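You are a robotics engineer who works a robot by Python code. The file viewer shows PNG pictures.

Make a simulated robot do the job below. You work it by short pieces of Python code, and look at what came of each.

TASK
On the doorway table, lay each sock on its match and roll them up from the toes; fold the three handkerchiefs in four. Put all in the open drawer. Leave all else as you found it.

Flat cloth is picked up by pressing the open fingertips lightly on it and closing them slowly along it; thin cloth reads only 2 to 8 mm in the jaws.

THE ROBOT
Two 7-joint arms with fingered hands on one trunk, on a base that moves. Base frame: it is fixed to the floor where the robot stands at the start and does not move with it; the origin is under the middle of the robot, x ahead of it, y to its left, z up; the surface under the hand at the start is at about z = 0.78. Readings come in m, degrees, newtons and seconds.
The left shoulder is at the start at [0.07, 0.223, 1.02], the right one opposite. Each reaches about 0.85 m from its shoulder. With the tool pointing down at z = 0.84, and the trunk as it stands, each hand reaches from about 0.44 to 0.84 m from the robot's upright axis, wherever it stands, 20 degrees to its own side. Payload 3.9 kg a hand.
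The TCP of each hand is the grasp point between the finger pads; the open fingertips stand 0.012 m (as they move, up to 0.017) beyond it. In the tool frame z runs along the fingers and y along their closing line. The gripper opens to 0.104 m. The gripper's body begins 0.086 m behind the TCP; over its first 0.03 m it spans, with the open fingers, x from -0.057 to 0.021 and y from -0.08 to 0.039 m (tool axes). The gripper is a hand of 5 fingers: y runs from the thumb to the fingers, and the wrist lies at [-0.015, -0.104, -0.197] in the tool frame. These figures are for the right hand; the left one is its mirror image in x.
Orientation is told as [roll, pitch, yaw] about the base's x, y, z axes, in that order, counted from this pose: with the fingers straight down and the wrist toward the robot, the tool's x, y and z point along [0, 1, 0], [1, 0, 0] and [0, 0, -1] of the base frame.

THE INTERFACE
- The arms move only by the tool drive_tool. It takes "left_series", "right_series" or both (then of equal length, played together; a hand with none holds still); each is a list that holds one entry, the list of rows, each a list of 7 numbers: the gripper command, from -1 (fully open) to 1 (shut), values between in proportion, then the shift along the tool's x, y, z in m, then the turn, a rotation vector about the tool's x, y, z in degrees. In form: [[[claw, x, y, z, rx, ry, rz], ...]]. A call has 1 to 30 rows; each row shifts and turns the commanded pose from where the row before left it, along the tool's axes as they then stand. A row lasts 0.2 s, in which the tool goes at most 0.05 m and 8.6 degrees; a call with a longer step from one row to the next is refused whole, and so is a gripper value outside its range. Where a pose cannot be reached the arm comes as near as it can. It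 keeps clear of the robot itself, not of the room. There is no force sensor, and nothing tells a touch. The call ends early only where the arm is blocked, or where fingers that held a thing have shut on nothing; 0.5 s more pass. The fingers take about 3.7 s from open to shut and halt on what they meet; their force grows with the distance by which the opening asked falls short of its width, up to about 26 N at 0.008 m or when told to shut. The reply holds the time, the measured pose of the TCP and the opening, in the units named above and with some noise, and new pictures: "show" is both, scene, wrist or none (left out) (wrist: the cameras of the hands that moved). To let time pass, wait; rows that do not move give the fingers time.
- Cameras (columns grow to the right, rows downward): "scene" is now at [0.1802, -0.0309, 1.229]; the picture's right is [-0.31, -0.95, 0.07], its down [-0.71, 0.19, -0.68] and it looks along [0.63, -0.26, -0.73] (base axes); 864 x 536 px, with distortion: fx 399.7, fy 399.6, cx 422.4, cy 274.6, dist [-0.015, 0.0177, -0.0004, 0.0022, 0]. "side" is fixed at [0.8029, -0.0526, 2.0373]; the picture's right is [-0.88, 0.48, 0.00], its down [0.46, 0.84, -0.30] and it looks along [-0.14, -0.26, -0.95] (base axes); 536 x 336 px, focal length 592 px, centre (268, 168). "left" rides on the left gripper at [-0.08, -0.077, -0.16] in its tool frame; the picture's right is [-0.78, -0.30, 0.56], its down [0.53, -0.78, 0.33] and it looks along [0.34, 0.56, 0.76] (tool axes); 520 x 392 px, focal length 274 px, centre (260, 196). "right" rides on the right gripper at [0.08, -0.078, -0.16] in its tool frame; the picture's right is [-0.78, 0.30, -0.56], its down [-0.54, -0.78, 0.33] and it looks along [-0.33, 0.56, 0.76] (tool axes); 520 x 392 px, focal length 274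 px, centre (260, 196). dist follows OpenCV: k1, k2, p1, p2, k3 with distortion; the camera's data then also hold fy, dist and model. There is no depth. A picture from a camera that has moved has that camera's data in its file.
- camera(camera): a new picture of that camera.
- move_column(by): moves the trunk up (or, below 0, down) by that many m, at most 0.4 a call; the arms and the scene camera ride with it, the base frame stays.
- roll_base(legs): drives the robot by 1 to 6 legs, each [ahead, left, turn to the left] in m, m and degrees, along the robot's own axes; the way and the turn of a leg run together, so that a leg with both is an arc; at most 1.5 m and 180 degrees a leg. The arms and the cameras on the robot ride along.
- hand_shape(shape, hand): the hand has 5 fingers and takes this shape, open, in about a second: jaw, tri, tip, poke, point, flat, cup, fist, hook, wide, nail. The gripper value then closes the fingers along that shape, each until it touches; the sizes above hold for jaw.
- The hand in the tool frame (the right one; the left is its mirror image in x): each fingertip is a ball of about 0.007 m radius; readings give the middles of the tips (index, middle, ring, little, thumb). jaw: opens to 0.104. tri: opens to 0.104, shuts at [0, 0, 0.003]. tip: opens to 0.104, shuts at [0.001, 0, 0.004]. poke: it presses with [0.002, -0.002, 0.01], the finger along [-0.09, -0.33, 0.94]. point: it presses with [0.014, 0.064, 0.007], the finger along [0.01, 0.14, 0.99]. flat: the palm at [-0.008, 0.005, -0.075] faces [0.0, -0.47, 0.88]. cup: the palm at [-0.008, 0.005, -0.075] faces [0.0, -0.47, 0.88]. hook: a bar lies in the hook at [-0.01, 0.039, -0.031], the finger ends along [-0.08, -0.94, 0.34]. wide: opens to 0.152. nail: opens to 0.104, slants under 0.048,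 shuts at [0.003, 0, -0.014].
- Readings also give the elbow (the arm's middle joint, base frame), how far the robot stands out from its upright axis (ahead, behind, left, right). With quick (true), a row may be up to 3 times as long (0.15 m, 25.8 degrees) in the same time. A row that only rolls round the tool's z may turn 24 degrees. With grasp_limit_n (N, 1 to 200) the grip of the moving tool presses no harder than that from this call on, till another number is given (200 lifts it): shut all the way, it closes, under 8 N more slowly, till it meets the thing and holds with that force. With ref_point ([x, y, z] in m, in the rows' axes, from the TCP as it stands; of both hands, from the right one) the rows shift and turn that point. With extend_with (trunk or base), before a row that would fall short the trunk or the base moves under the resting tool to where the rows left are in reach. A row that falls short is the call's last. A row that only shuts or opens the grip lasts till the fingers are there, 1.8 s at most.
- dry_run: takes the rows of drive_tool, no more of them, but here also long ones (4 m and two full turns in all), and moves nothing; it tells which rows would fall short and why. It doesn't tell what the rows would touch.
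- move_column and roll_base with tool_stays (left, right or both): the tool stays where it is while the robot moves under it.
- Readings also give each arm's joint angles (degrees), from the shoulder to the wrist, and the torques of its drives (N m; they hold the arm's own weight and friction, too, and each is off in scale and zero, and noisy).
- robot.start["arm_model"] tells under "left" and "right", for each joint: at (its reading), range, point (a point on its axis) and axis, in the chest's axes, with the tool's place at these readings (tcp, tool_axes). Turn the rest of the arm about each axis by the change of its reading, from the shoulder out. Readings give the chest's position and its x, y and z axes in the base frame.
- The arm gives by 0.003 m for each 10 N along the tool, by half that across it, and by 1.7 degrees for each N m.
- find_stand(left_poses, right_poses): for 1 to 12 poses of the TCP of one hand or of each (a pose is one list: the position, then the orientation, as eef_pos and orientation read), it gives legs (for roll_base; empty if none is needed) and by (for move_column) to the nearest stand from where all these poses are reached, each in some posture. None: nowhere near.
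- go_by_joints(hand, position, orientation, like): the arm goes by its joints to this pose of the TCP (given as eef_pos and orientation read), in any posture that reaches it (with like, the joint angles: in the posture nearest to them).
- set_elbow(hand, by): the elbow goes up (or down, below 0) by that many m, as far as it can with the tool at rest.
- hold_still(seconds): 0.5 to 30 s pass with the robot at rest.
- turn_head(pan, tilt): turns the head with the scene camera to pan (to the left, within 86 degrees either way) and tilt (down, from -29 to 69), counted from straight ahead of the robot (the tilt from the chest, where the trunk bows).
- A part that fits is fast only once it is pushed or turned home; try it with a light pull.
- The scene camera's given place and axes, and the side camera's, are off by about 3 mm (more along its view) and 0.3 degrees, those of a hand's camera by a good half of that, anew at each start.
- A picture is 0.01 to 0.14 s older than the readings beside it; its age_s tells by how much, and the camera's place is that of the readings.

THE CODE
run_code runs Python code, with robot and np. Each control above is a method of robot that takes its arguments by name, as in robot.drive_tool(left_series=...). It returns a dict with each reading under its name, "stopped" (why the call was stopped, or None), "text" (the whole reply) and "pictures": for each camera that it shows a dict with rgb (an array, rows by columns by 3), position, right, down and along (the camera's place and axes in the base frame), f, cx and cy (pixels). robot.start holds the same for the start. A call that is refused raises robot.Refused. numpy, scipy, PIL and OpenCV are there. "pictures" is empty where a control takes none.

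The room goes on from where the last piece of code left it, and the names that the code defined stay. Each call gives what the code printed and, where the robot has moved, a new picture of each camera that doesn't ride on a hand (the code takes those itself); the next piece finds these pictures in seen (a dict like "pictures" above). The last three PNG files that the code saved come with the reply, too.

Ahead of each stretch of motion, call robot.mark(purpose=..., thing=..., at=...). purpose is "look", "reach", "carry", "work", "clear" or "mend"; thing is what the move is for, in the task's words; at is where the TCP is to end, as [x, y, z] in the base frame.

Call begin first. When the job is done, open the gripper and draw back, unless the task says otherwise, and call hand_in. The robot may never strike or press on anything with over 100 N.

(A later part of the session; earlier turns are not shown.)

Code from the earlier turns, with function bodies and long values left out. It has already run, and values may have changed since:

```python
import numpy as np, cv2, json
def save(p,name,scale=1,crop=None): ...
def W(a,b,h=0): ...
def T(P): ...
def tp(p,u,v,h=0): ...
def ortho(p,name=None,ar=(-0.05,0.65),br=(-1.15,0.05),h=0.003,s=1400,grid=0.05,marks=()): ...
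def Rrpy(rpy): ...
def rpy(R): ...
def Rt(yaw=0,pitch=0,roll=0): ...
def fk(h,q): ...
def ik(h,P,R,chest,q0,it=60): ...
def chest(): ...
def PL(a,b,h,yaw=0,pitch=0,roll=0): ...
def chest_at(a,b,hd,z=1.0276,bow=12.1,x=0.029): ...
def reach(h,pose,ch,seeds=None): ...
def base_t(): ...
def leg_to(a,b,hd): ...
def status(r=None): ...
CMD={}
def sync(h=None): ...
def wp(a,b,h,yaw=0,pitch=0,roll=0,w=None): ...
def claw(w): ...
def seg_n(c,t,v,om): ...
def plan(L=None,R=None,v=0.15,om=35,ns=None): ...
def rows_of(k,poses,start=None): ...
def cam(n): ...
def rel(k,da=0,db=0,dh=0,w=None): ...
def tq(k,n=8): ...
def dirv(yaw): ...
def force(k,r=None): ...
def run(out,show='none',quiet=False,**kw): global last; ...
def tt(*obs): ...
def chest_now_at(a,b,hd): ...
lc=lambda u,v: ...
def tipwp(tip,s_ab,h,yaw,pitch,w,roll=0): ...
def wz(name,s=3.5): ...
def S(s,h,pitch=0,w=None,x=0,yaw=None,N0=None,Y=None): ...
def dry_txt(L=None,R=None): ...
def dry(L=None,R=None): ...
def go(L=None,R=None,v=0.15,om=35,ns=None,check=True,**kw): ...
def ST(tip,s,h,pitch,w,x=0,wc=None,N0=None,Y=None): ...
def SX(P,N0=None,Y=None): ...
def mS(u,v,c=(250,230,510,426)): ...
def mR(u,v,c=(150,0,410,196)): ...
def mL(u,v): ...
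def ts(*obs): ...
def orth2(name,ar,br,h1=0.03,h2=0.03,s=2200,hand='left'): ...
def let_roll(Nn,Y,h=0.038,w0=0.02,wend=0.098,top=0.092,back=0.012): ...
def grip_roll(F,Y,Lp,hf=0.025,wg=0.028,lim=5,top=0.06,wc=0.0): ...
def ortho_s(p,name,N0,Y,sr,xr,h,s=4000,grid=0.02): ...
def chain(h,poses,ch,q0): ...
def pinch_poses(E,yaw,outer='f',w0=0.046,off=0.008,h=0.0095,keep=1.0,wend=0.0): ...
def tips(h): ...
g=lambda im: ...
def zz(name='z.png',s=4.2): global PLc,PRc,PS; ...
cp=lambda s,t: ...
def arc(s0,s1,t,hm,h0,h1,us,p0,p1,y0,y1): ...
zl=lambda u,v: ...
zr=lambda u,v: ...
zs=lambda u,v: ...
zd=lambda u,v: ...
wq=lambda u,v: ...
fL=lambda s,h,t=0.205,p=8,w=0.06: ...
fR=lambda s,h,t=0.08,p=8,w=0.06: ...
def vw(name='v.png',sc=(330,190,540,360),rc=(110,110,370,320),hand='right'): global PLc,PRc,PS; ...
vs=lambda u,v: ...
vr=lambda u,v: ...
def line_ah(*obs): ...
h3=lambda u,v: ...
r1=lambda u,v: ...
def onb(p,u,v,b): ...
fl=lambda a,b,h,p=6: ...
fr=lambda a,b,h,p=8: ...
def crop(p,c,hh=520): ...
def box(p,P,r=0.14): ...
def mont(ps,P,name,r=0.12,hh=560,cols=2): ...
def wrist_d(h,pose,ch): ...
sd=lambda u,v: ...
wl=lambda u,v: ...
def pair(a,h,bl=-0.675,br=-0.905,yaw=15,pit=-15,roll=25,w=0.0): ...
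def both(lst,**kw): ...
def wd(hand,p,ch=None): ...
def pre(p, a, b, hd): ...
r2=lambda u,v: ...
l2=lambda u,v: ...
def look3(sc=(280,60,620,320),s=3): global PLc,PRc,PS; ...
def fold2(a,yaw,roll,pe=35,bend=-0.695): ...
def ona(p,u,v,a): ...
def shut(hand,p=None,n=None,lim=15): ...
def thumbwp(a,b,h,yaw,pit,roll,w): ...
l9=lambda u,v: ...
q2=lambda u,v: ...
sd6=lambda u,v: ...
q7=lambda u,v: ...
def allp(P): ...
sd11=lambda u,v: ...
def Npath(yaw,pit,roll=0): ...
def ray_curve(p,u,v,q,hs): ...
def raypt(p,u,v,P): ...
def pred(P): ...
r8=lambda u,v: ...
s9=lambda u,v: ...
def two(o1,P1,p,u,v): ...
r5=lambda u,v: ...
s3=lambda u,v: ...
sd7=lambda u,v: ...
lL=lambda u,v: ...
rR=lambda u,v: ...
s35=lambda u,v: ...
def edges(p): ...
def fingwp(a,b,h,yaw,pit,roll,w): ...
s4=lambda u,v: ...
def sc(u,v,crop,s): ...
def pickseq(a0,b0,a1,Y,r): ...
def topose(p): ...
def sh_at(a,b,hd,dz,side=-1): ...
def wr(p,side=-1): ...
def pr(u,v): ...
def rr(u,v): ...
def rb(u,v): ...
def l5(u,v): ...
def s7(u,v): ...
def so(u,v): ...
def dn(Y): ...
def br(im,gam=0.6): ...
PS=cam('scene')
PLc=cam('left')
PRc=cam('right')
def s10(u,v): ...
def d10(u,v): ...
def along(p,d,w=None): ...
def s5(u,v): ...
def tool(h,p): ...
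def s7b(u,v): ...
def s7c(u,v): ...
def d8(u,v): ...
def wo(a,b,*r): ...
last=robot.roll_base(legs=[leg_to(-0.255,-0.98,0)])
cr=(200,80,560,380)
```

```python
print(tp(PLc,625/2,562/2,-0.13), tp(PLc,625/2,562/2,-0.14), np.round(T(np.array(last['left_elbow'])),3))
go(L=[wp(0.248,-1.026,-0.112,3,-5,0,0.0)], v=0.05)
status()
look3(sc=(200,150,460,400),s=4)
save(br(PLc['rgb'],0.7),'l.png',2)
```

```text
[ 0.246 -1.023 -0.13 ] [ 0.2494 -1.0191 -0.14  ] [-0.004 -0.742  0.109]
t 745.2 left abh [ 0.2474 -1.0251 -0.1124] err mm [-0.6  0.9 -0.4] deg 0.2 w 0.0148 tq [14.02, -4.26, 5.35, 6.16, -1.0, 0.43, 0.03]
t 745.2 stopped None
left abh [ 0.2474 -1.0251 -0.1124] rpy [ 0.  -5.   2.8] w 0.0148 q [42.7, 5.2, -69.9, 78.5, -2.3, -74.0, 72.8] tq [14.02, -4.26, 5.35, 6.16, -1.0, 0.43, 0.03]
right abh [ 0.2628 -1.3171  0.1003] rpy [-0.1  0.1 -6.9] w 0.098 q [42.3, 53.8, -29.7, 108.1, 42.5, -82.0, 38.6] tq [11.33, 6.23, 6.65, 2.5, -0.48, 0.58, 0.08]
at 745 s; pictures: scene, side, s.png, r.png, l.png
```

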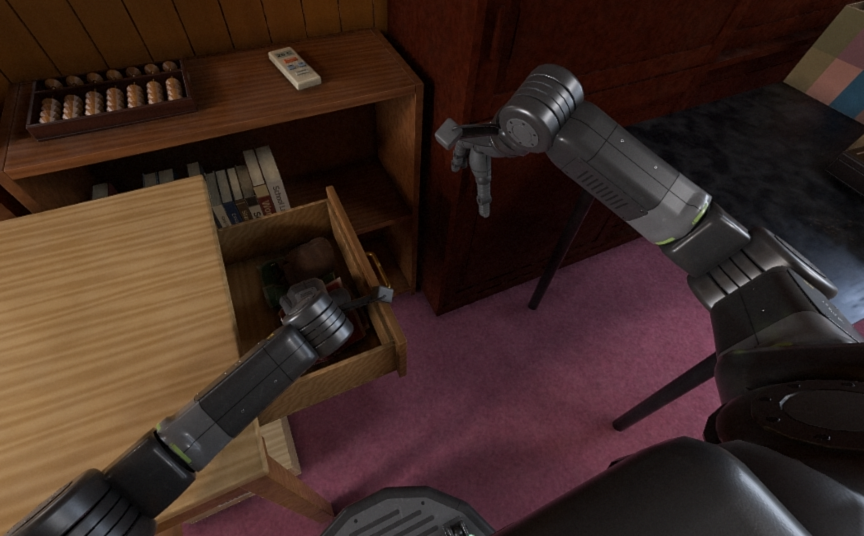

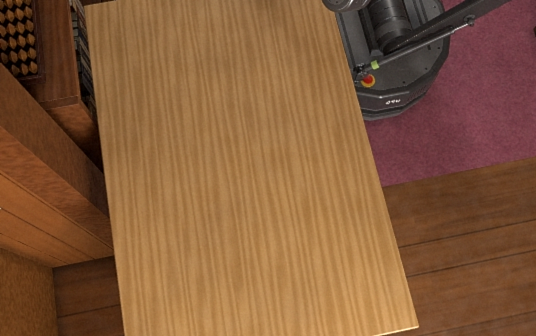

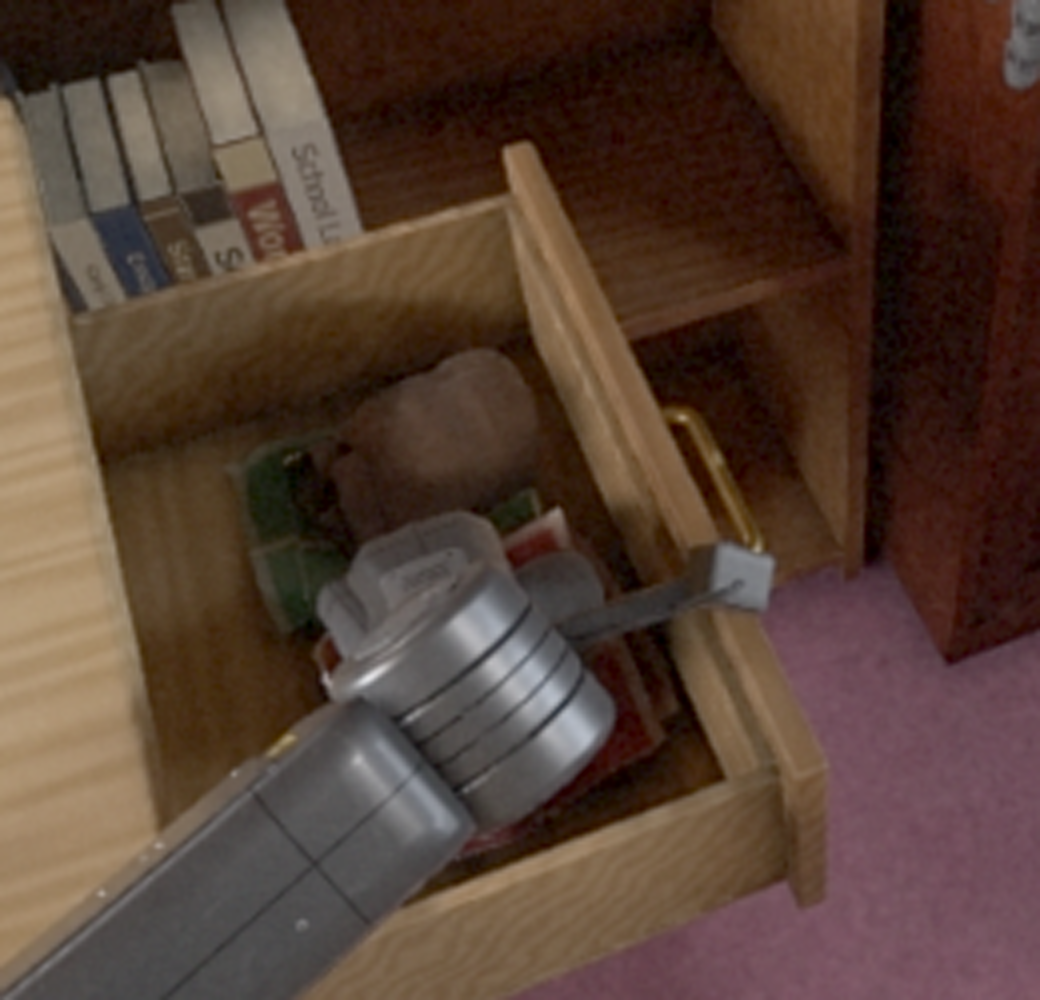

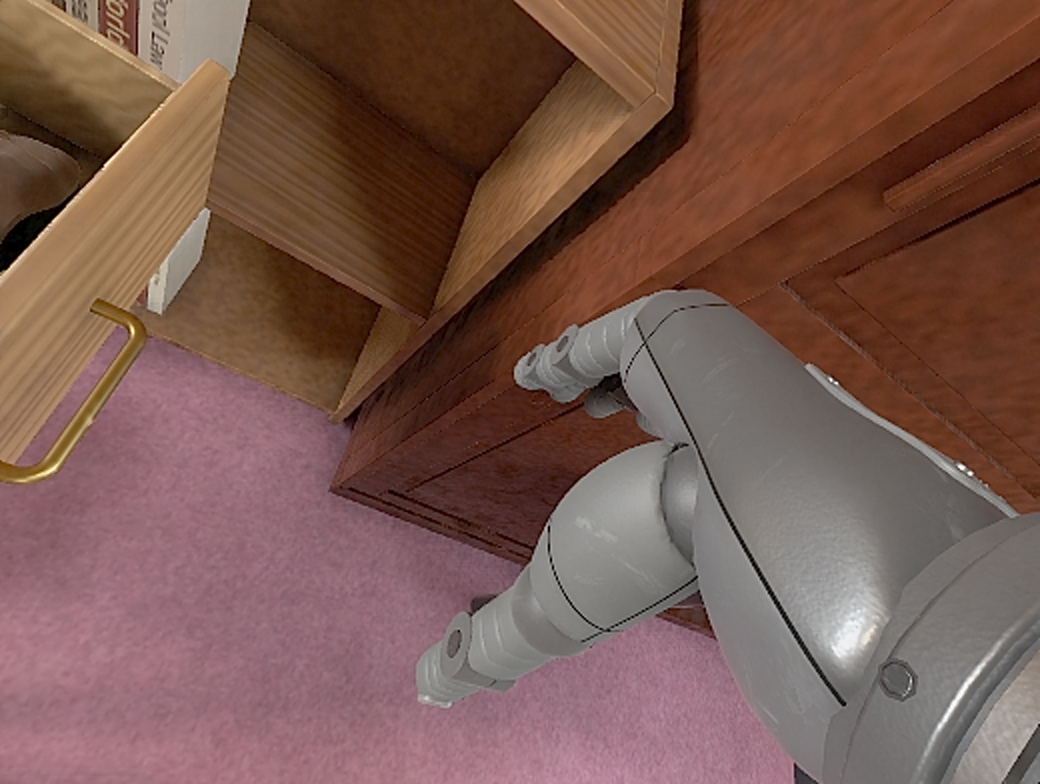

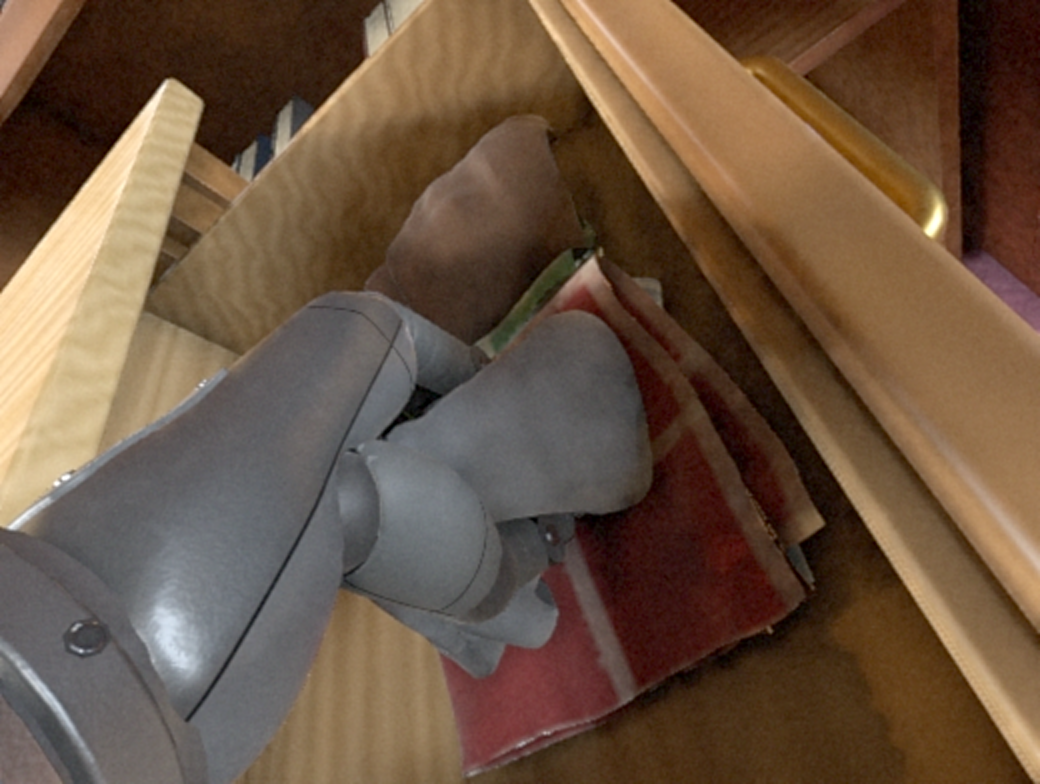

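```python
robot.mark(purpose="clear", thing="grey sock roll", at=list(W(0.248,-1.026,-0.098)))
CMD['left'][2]=0.015
go(L=[wp(0.248,-1.026,-0.114,3,-5,0,0.045), wp(0.248,-1.026,-0.098,3,-5,0,0.092)], ns=[6,9])
status()
look3(sc=(200,150,460,400),s=4)
save(br(PLc['rgb'],0.7),'l.png',2)
```

```text
t 749.4 left abh [ 0.2482 -1.0249 -0.0977] err mm [0.2 1.1 0.3] deg 0.3 w 0.0944 tq [14.48, -3.35, 5.63, 6.22, -0.88, 0.36, -0.05]
t 749.4 stopped None
left abh [ 0.2482 -1.0249 -0.0977] rpy [ 0.  -5.   2.7] w 0.0944 q [44.1, 5.8, -70.2, 80.8, -0.8, -76.1, 72.6] tq [14.48, -3.35, 5.63, 6.22, -0.88, 0.36, -0.05]
right abh [ 0.2628 -1.3171  0.1003] rpy [-0.1  0.1 -6.9] w 0.098 q [42.3, 53.8, -29.7, 108.1, 42.5, -82.0, 38.6] tq [10.96, 6.75, 6.86, 2.68, -0.46, 0.59, 0.08]
at 749 s; pictures: scene, side, s.png, r.png, l.png
```

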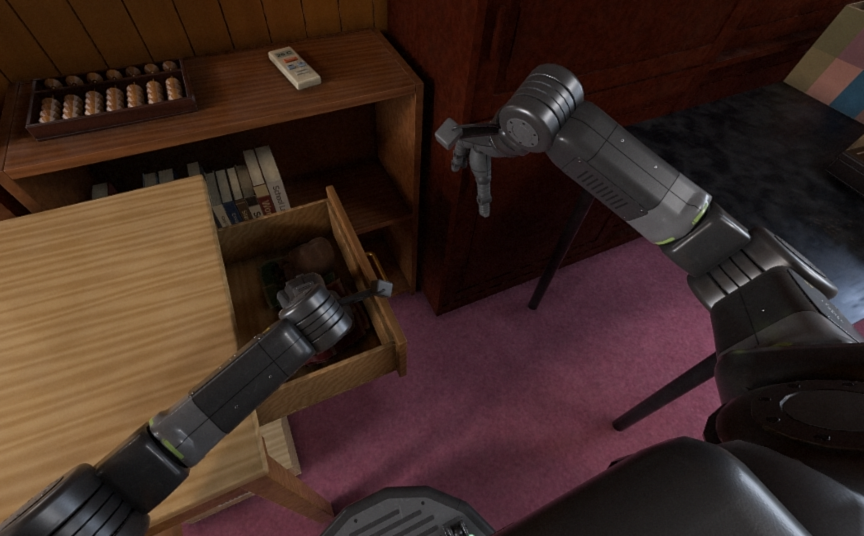

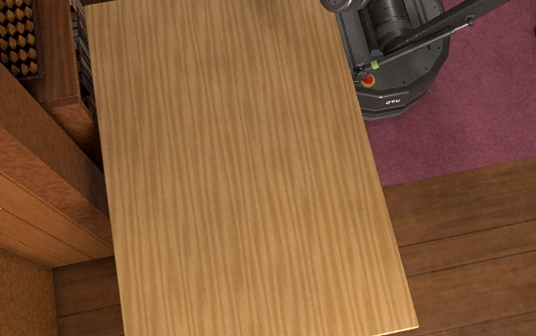

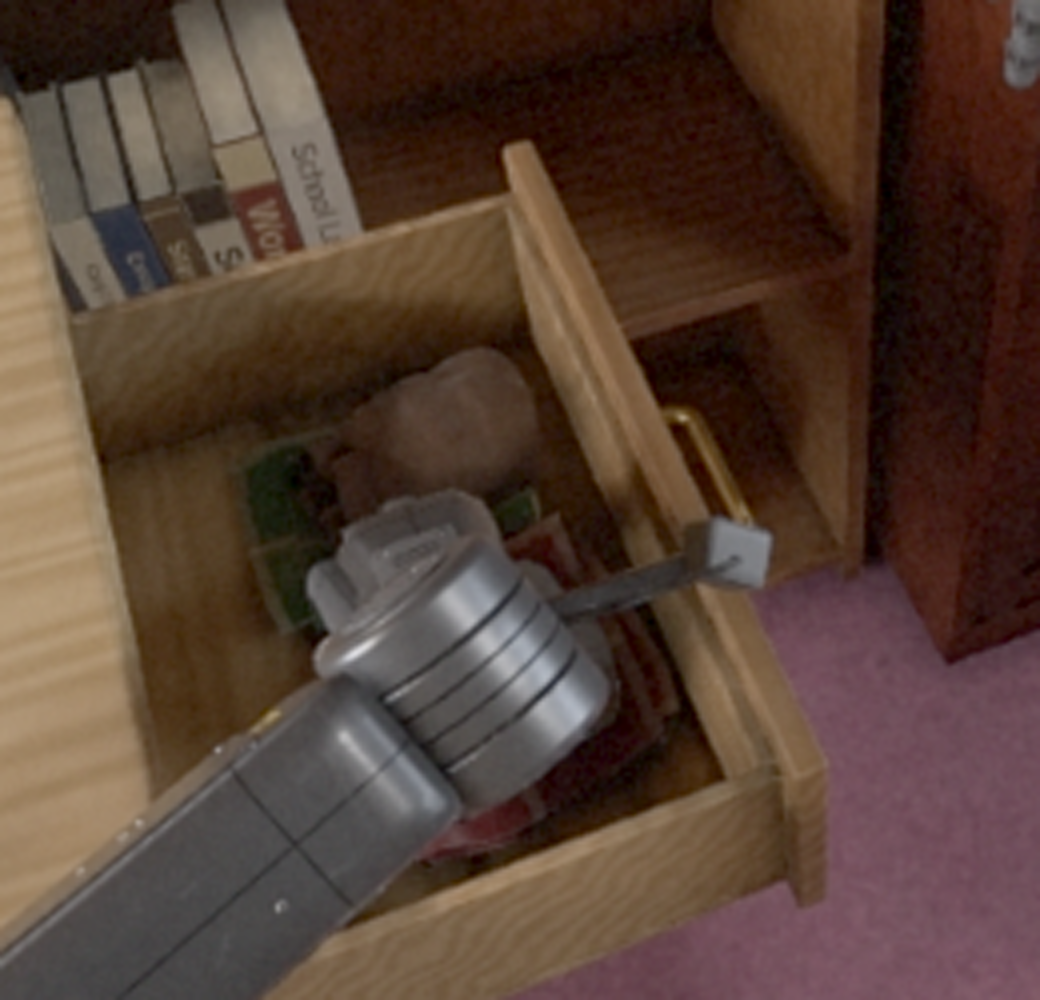

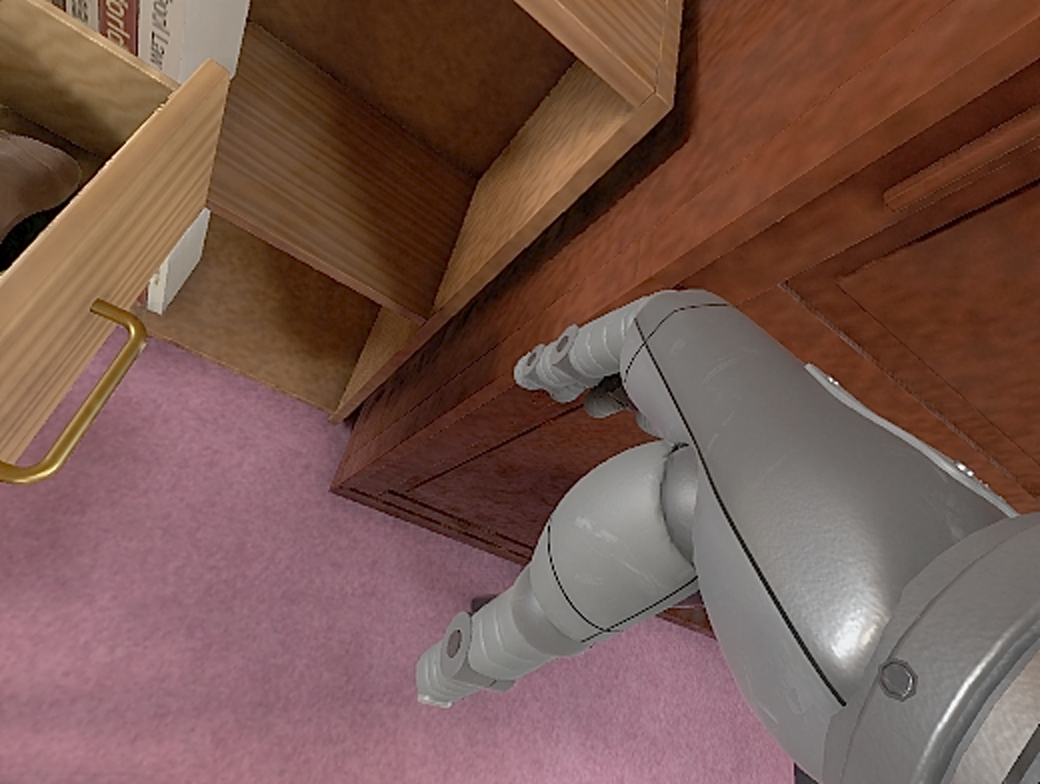

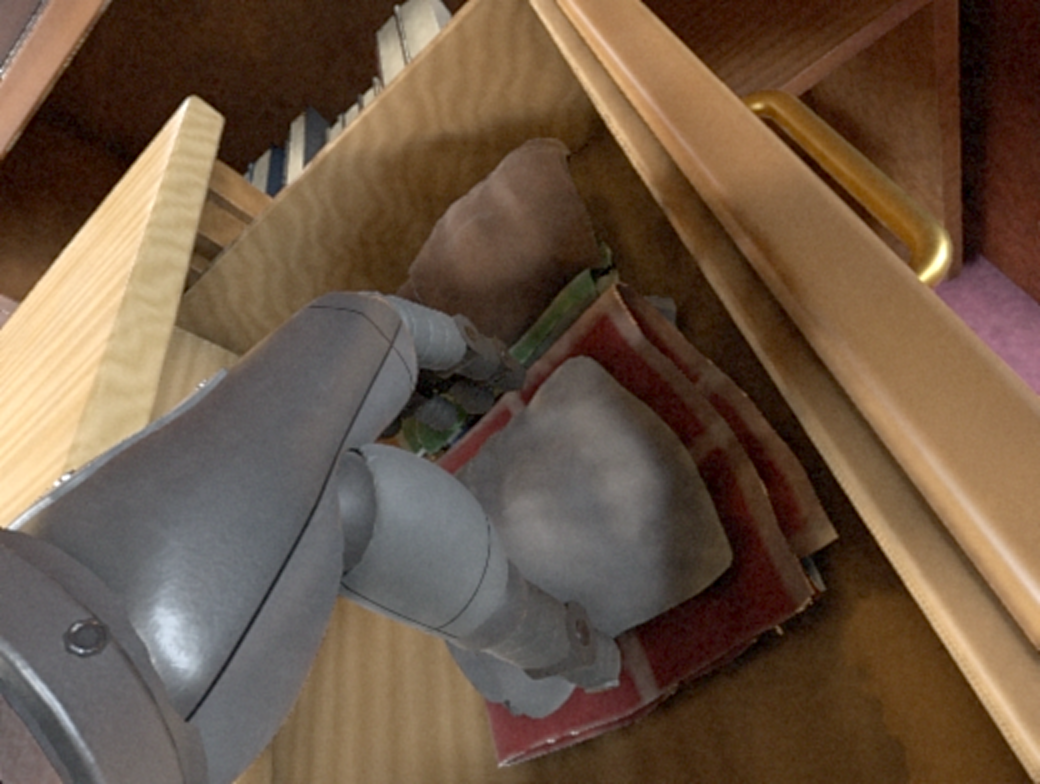

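```python
robot.mark(purpose="clear", thing="grey sock roll", at=list(W(0.21,-0.87,0.11)))
go(L=[wp(0.248,-1.026,-0.04,3,-5,0,0.104), wp(0.243,-1.0,0.05,0,-3,0,0.104), wp(0.21,-0.87,0.11,-8,0,0,0.104)], v=0.15)
status()
look3(sc=(200,150,460,400),s=4)
save(br(PS['rgb'],0.6),'s.png',5,(220,190,420,400))
save(br(PLc['rgb'],0.7),'l.png',3,(200,60,520,392))
```

```text
t 752.5 left abh [ 0.2106 -0.8697  0.1106] err mm [0.6 0.3 0.6] deg 0.2 w 0.0976 tq [14.32, 1.31, 6.72, 3.86, -0.65, 0.64, -0.07]
t 752.5 stopped None
left abh [ 0.2106 -0.8697  0.1106] rpy [ 0.1  0.1 -8.1] w 0.0976 q [52.3, 32.2, -47.6, 120.6, 33.2, -97.7, 49.6] tq [14.32, 1.31, 6.72, 3.86, -0.65, 0.64, -0.07]
right abh [ 0.263  -1.3174  0.0999] rpy [-0.1  0.1 -7. ] w 0.098 q [42.3, 53.8, -29.6, 108.0, 42.6, -81.9, 38.5] tq [11.49, 6.18, 7.13, 2.54, -0.44, 0.56, 0.07]
at 753 s; pictures: scene, side, r.png, s.png, l.png
```

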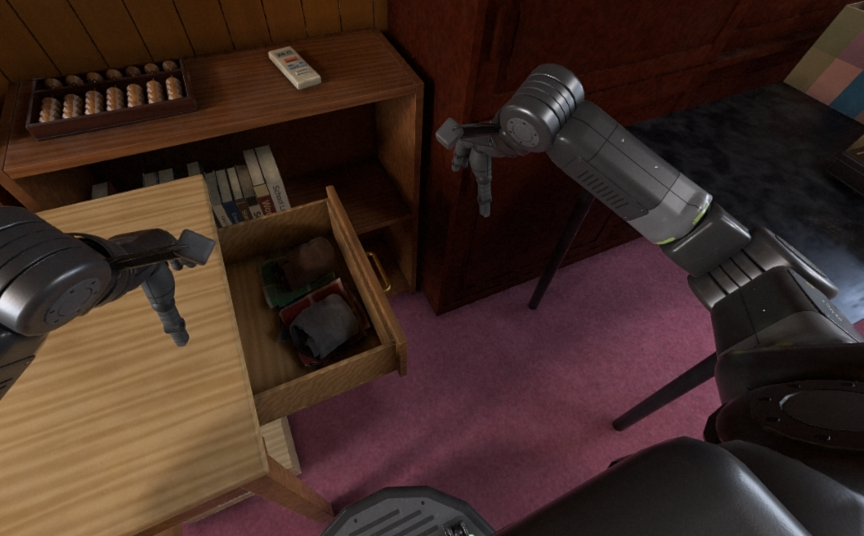

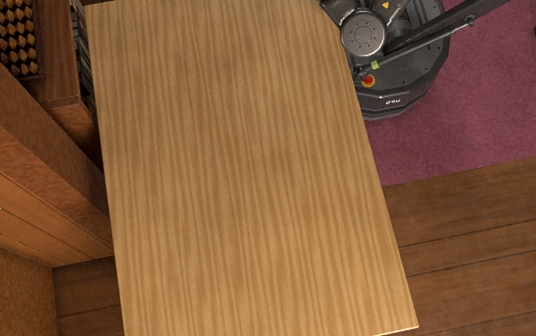

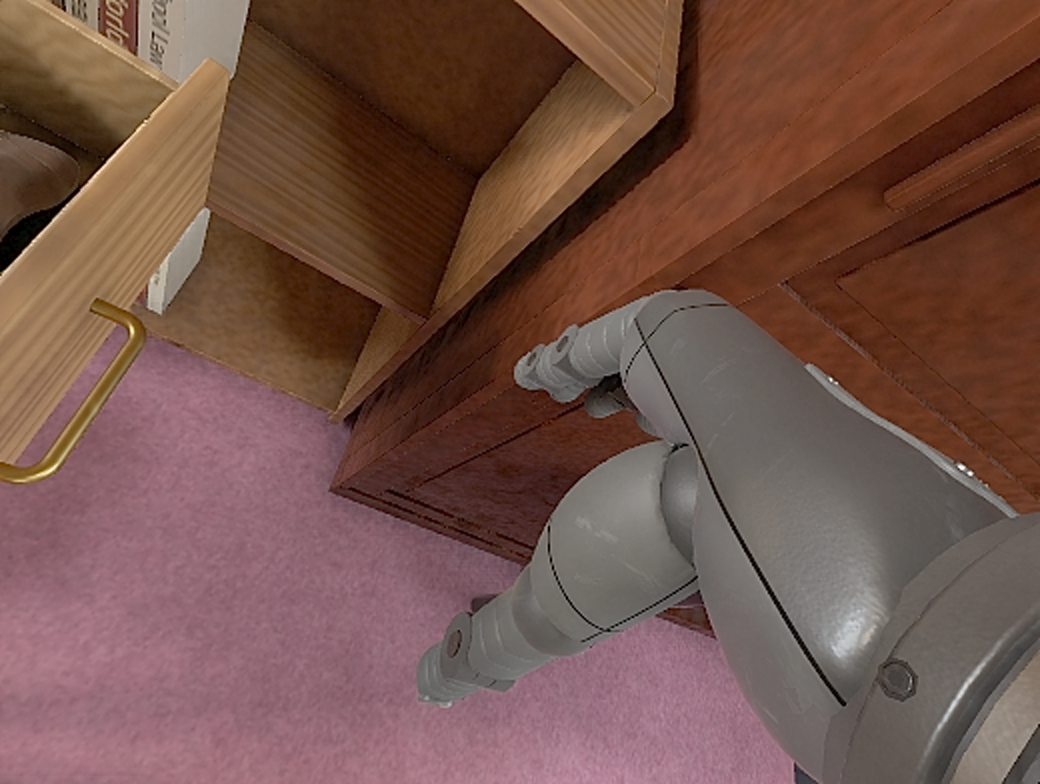

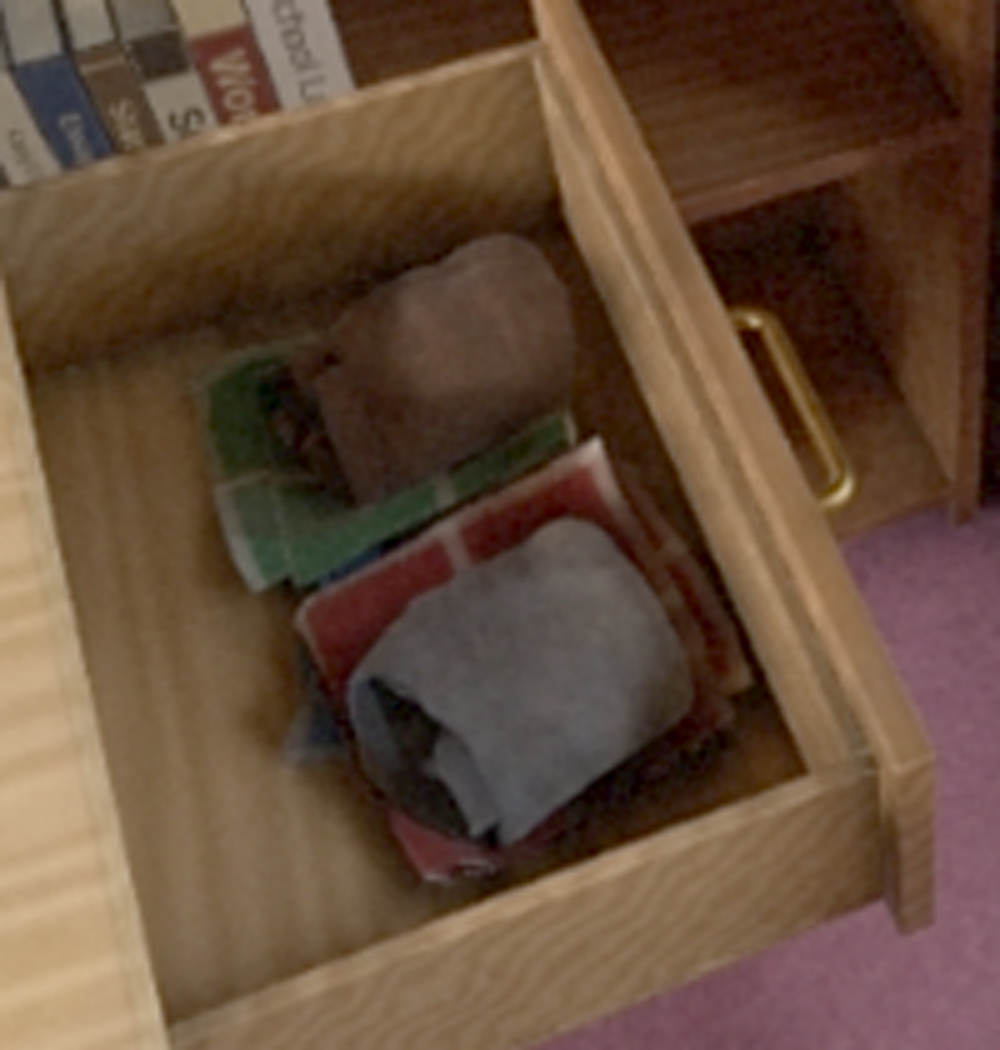

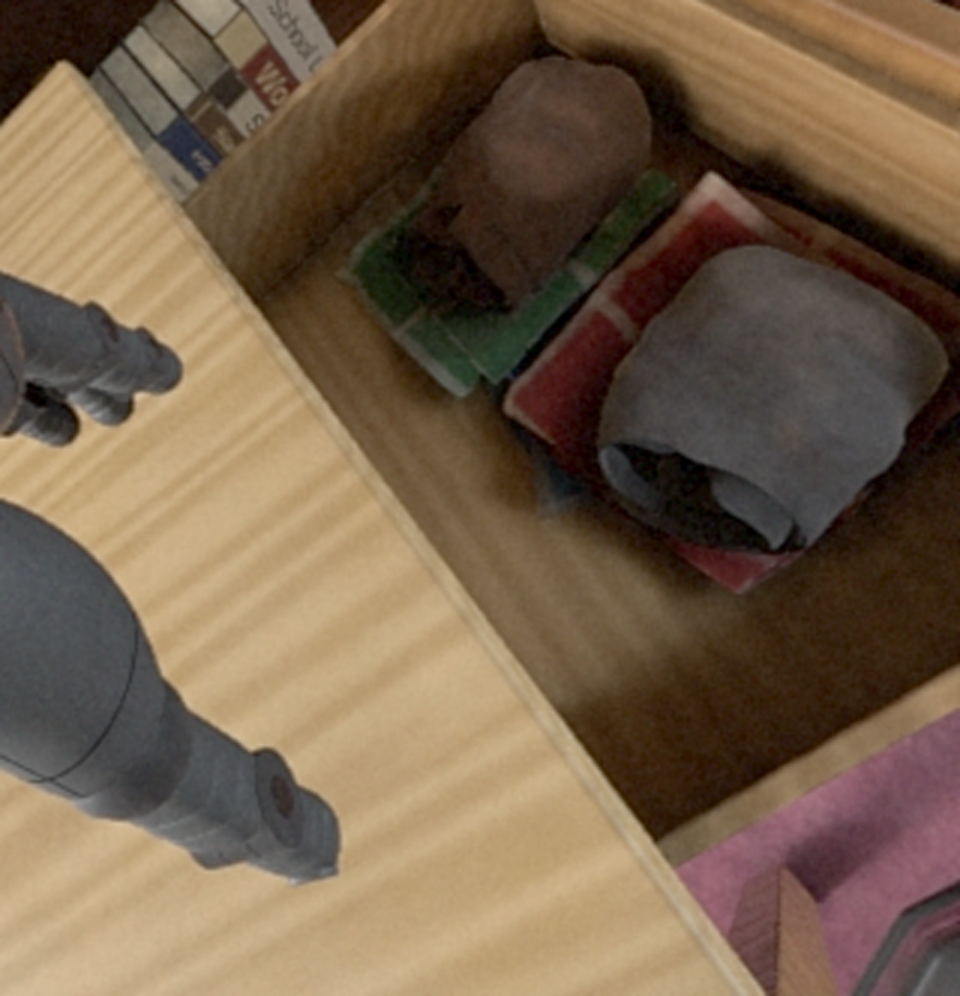

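```python
cr=(220,190,420,400)
l3=lambda u,v:(PLc,200+u/3,60+v/3)
print('grey near lip'); tt(sc(503,843,cr,5),l3(805,546))
print('grey far lip'); tt(sc(350,695,cr,5),l3(600,448))
print('grey top lip'); tt(sc(420,703,cr,5),l3(690,458))
print('grey right far'); tt(sc(575,520,cr,5),l3(760,247))
print('grey right near'); tt(sc(692,690,cr,5),l3(946,365))
print('brown near lip'); tt(sc(358,503,cr,5),l3(512,305))
print('brown notch'); tt(sc(335,357,cr,5),l3(458,207))
print('red corner'); tt(sc(428,880,cr,5),l3(740,592))
print('red crease corner'); tt(sc(597,440,cr,5),l3(712,174))
A=PS['rgb'].astype(float)
import time
time.sleep(2.0)
look3()
print(np.abs(cv2.GaussianBlur(PS['rgb'].astype(float)-A,(0,0),1.5))[230:380,250:380].max())
ims=[cam('scene')['rgb'].astype(float) for i in range(8)]
iml=[cam('left')['rgb'].astype(float) for i in range(8)]
save(br(np.mean(ims,0).astype(np.uint8),0.55),'s.png',7,(245,225,385,380))
save(br(np.mean(iml,0).astype(np.uint8),0.55),'l.png',5,(300,60,520,270))
```

```text
grey near lip
[ 0.1756 -0.9972 -0.1156] [1.5 1.5]
grey far lip
[ 0.2427 -0.9657 -0.0927] [3.4 3.4]
grey top lip
[ 0.2142 -0.9864 -0.0704] [0.5 0.5]
grey right far
[ 0.26   -1.0573 -0.0635] [0.2 0.2]
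grey right near
[ 0.1994 -1.076  -0.1056] [0.9 0.9]
brown near lip
[ 0.3263 -0.986  -0.0995] [0.5 0.5]
brown notch
[ 0.3602 -0.9957 -0.0549] [1.1 1.1]
red corner
[ 0.1754 -0.969  -0.121 ] [1.7 1.7]
red crease corner
[ 0.3077 -1.078  -0.0861] [0.1 0.1]
9.010536151195526
at 756 s; pictures: r.png, s.png, l.png
```

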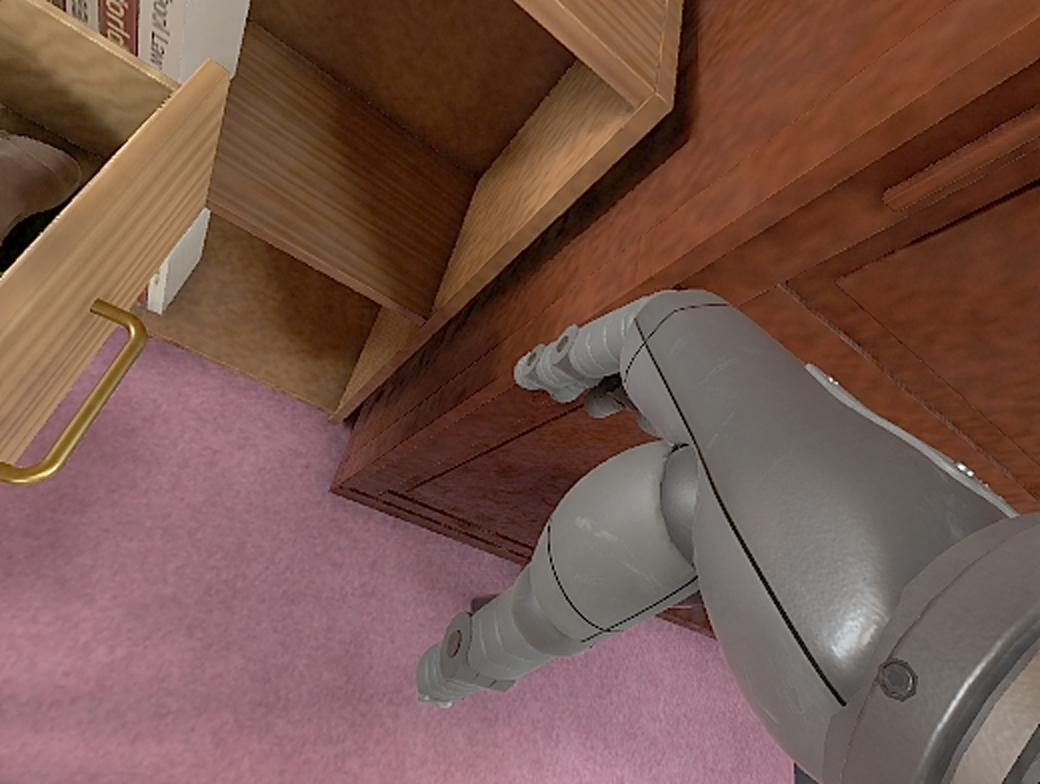

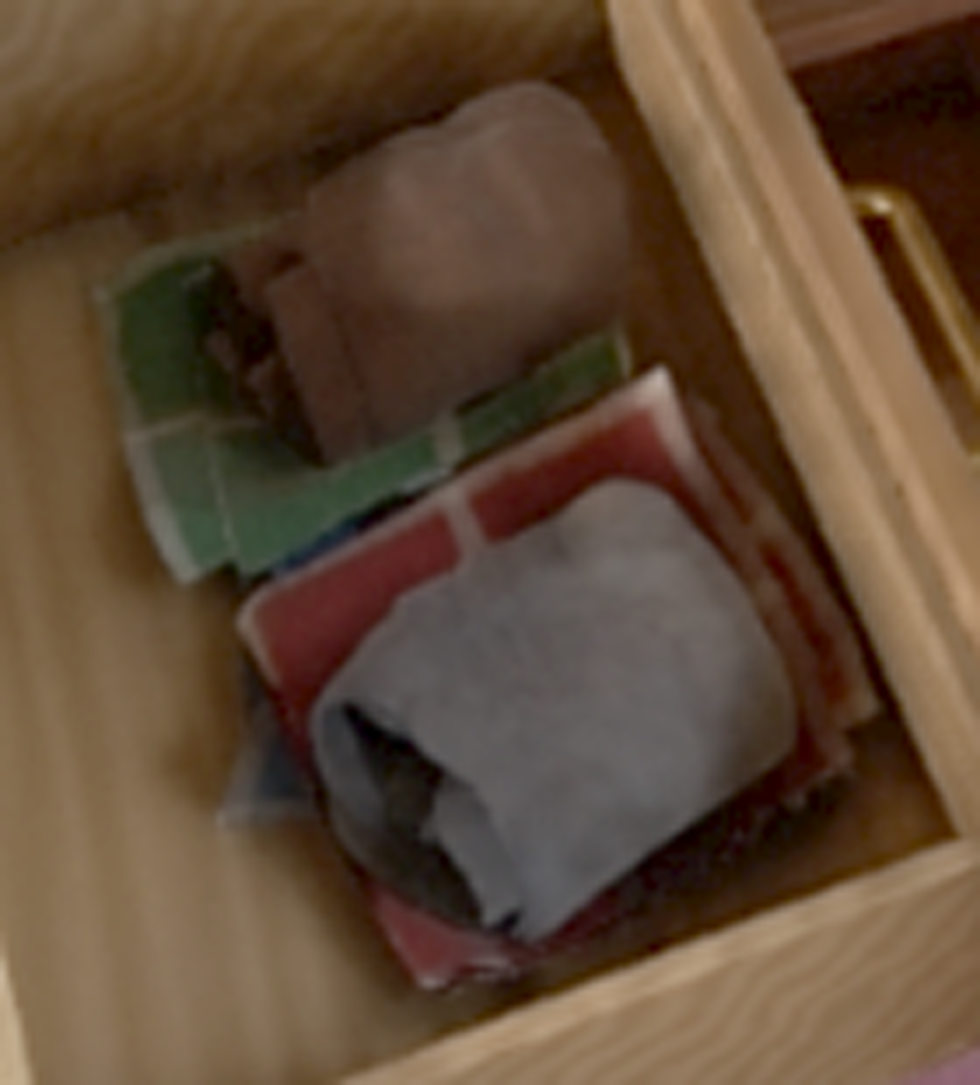

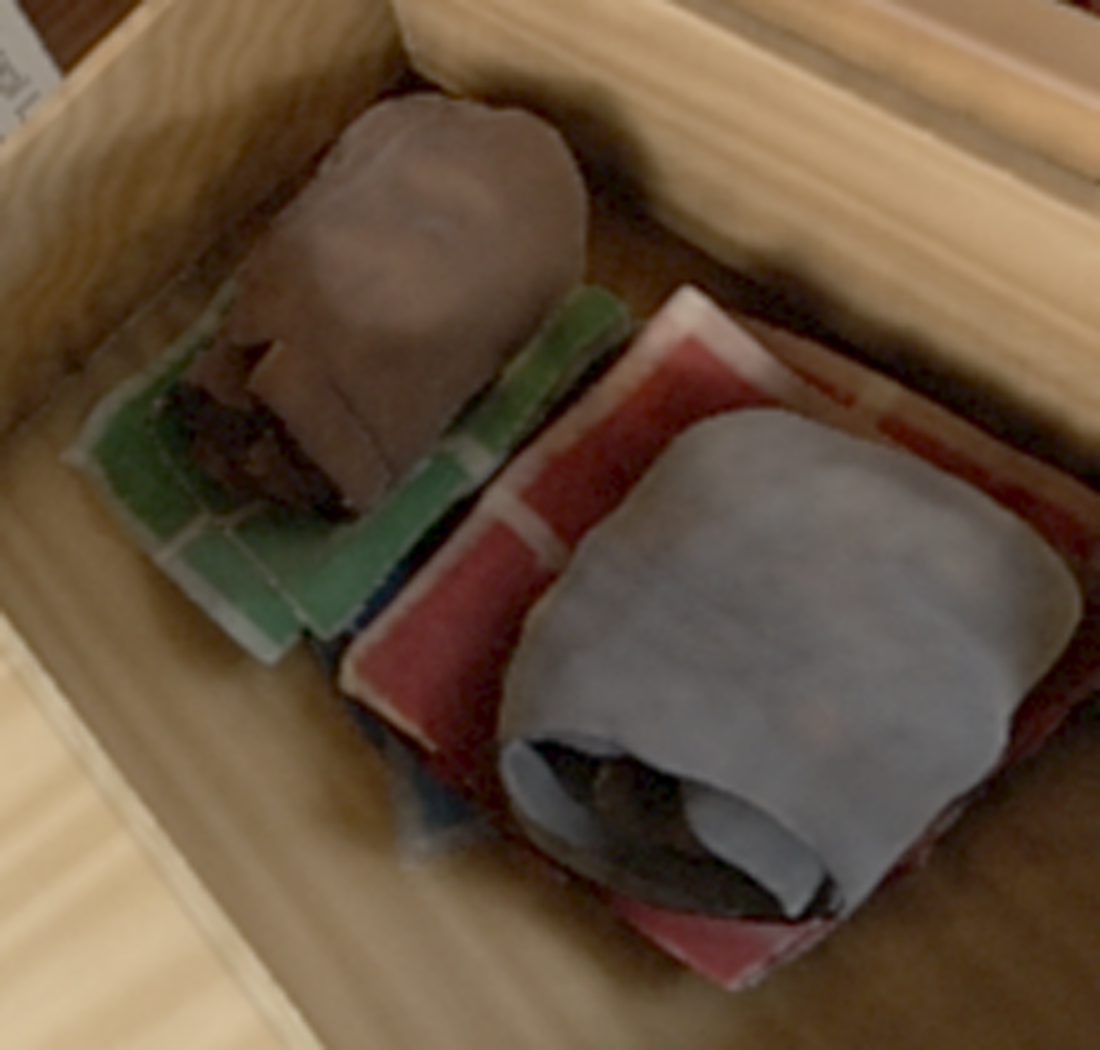

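```python
save(br(np.mean(ims,0).astype(np.uint8),0.6),'s.png',5,(230,170,430,400))
save(br(np.mean(iml,0).astype(np.uint8),0.7),'l.png',3.5,(230,0,520,392))
for p in (PS,PLc,PRc): print(np.round(T(np.array(p['position'])),3))
```

```text
[-0.16  -1.016  0.55 ]
[ 0.122 -0.938  0.272]
[ 0.196 -1.228  0.261]
at 756 s; pictures: s.png, l.png
```

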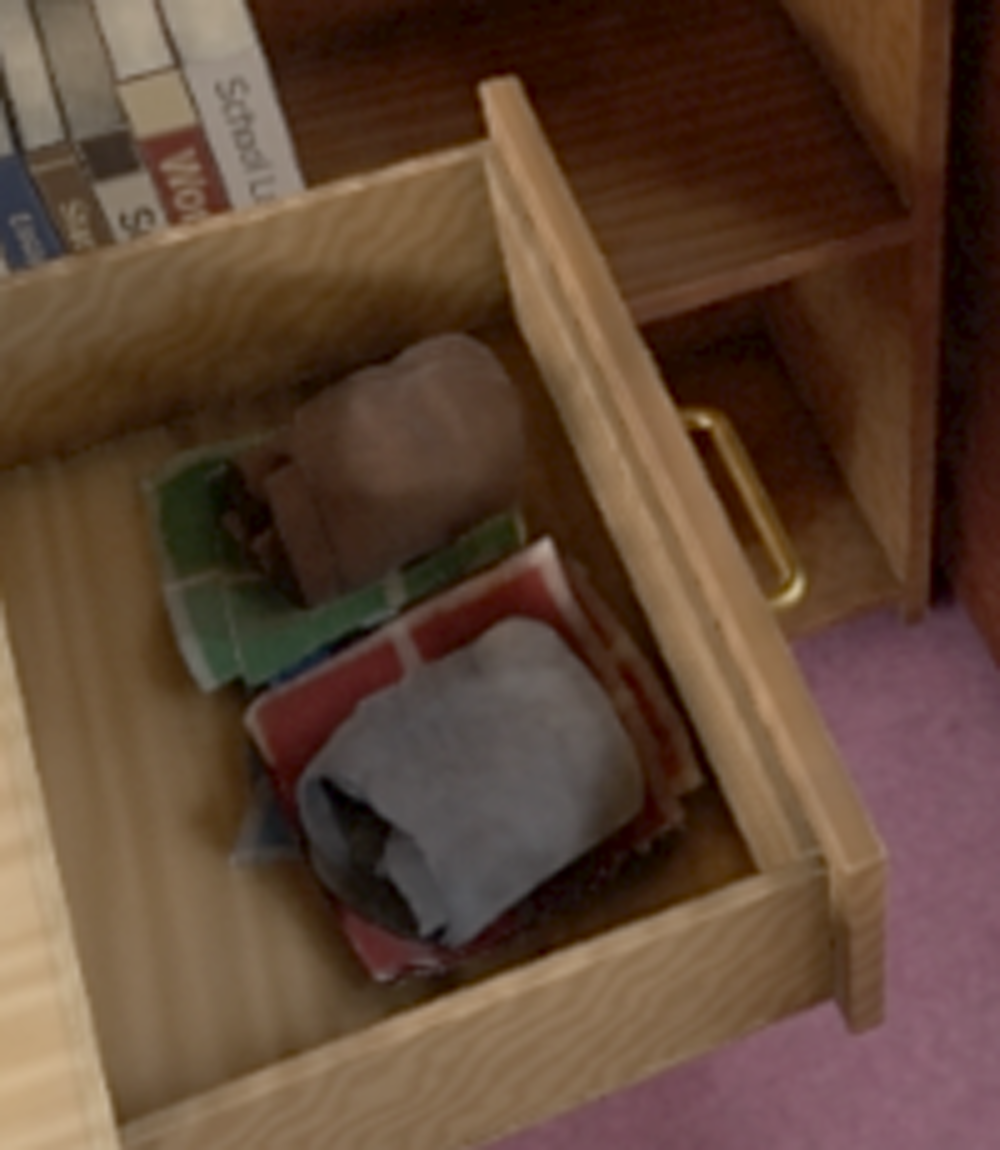

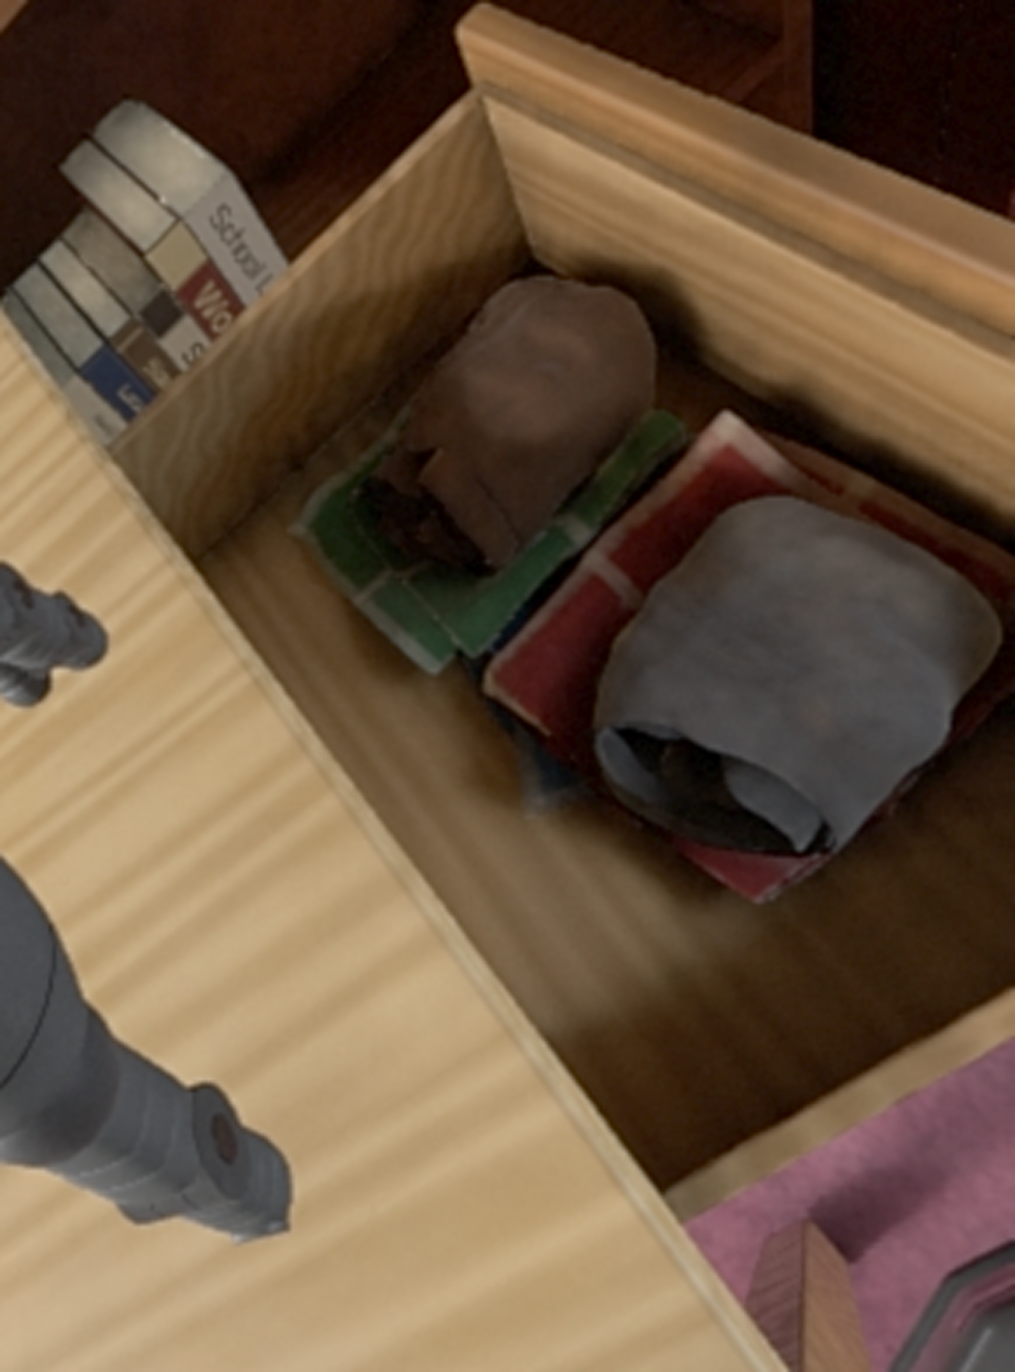

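```python
cr=(230,170,430,400)
l35=lambda u,v:(PLc,230+u/3.5,v/3.5)
print('rim corner'); tt(sc(485,150,cr,5),l35(483,97))
print('floor corner'); tt(sc(514,312,cr,5),l35(532,255))
print('panel top'); tt(sc(481,84,cr,5),l35(458,27))
print('panel top 2'); tt(sc(513,75,cr,5),l35(484,2))
print('brown notch'); tt(sc(290,460,cr,5),l35(440,448))
print('brown dent'); tt(sc(395,360,cr,5),l35(470,325))
print('grey lip'); tt(sc(375,808,cr,5),l35(700,745))
print('right cam rim / panel')
tt(sc(513,75,cr,5),(PRc,225/2,67/2))
tt(l35(484,2),(PRc,225/2,67/2))
```

```text
rim corner
[ 0.4742 -1.1118 -0.0417] [2.6 2.6]
floor corner
[ 0.465  -1.1072 -0.1302] [1.8 1.8]
panel top
[ 0.4889 -1.1182 -0.0188] [1.9 1.9]
panel top 2
[ 0.4915 -1.1324 -0.0211] [2. 2.]
brown notch
[ 0.3519 -0.9973 -0.047 ] [0.5 0.5]
brown dent
[ 0.4132 -1.0482 -0.0785] [0.3 0.3]
grey lip
[ 0.2159 -0.9871 -0.0775] [0.7 0.7]
right cam rim / panel
[ 0.4909 -1.1322 -0.02  ] [1.6 1.6]
[ 0.4899 -1.1323 -0.0217] [0.4 0.4]
at 756 s; pictures: none, as the robot has not moved
```

Request:
hand_in()

```text
Handed in.
```

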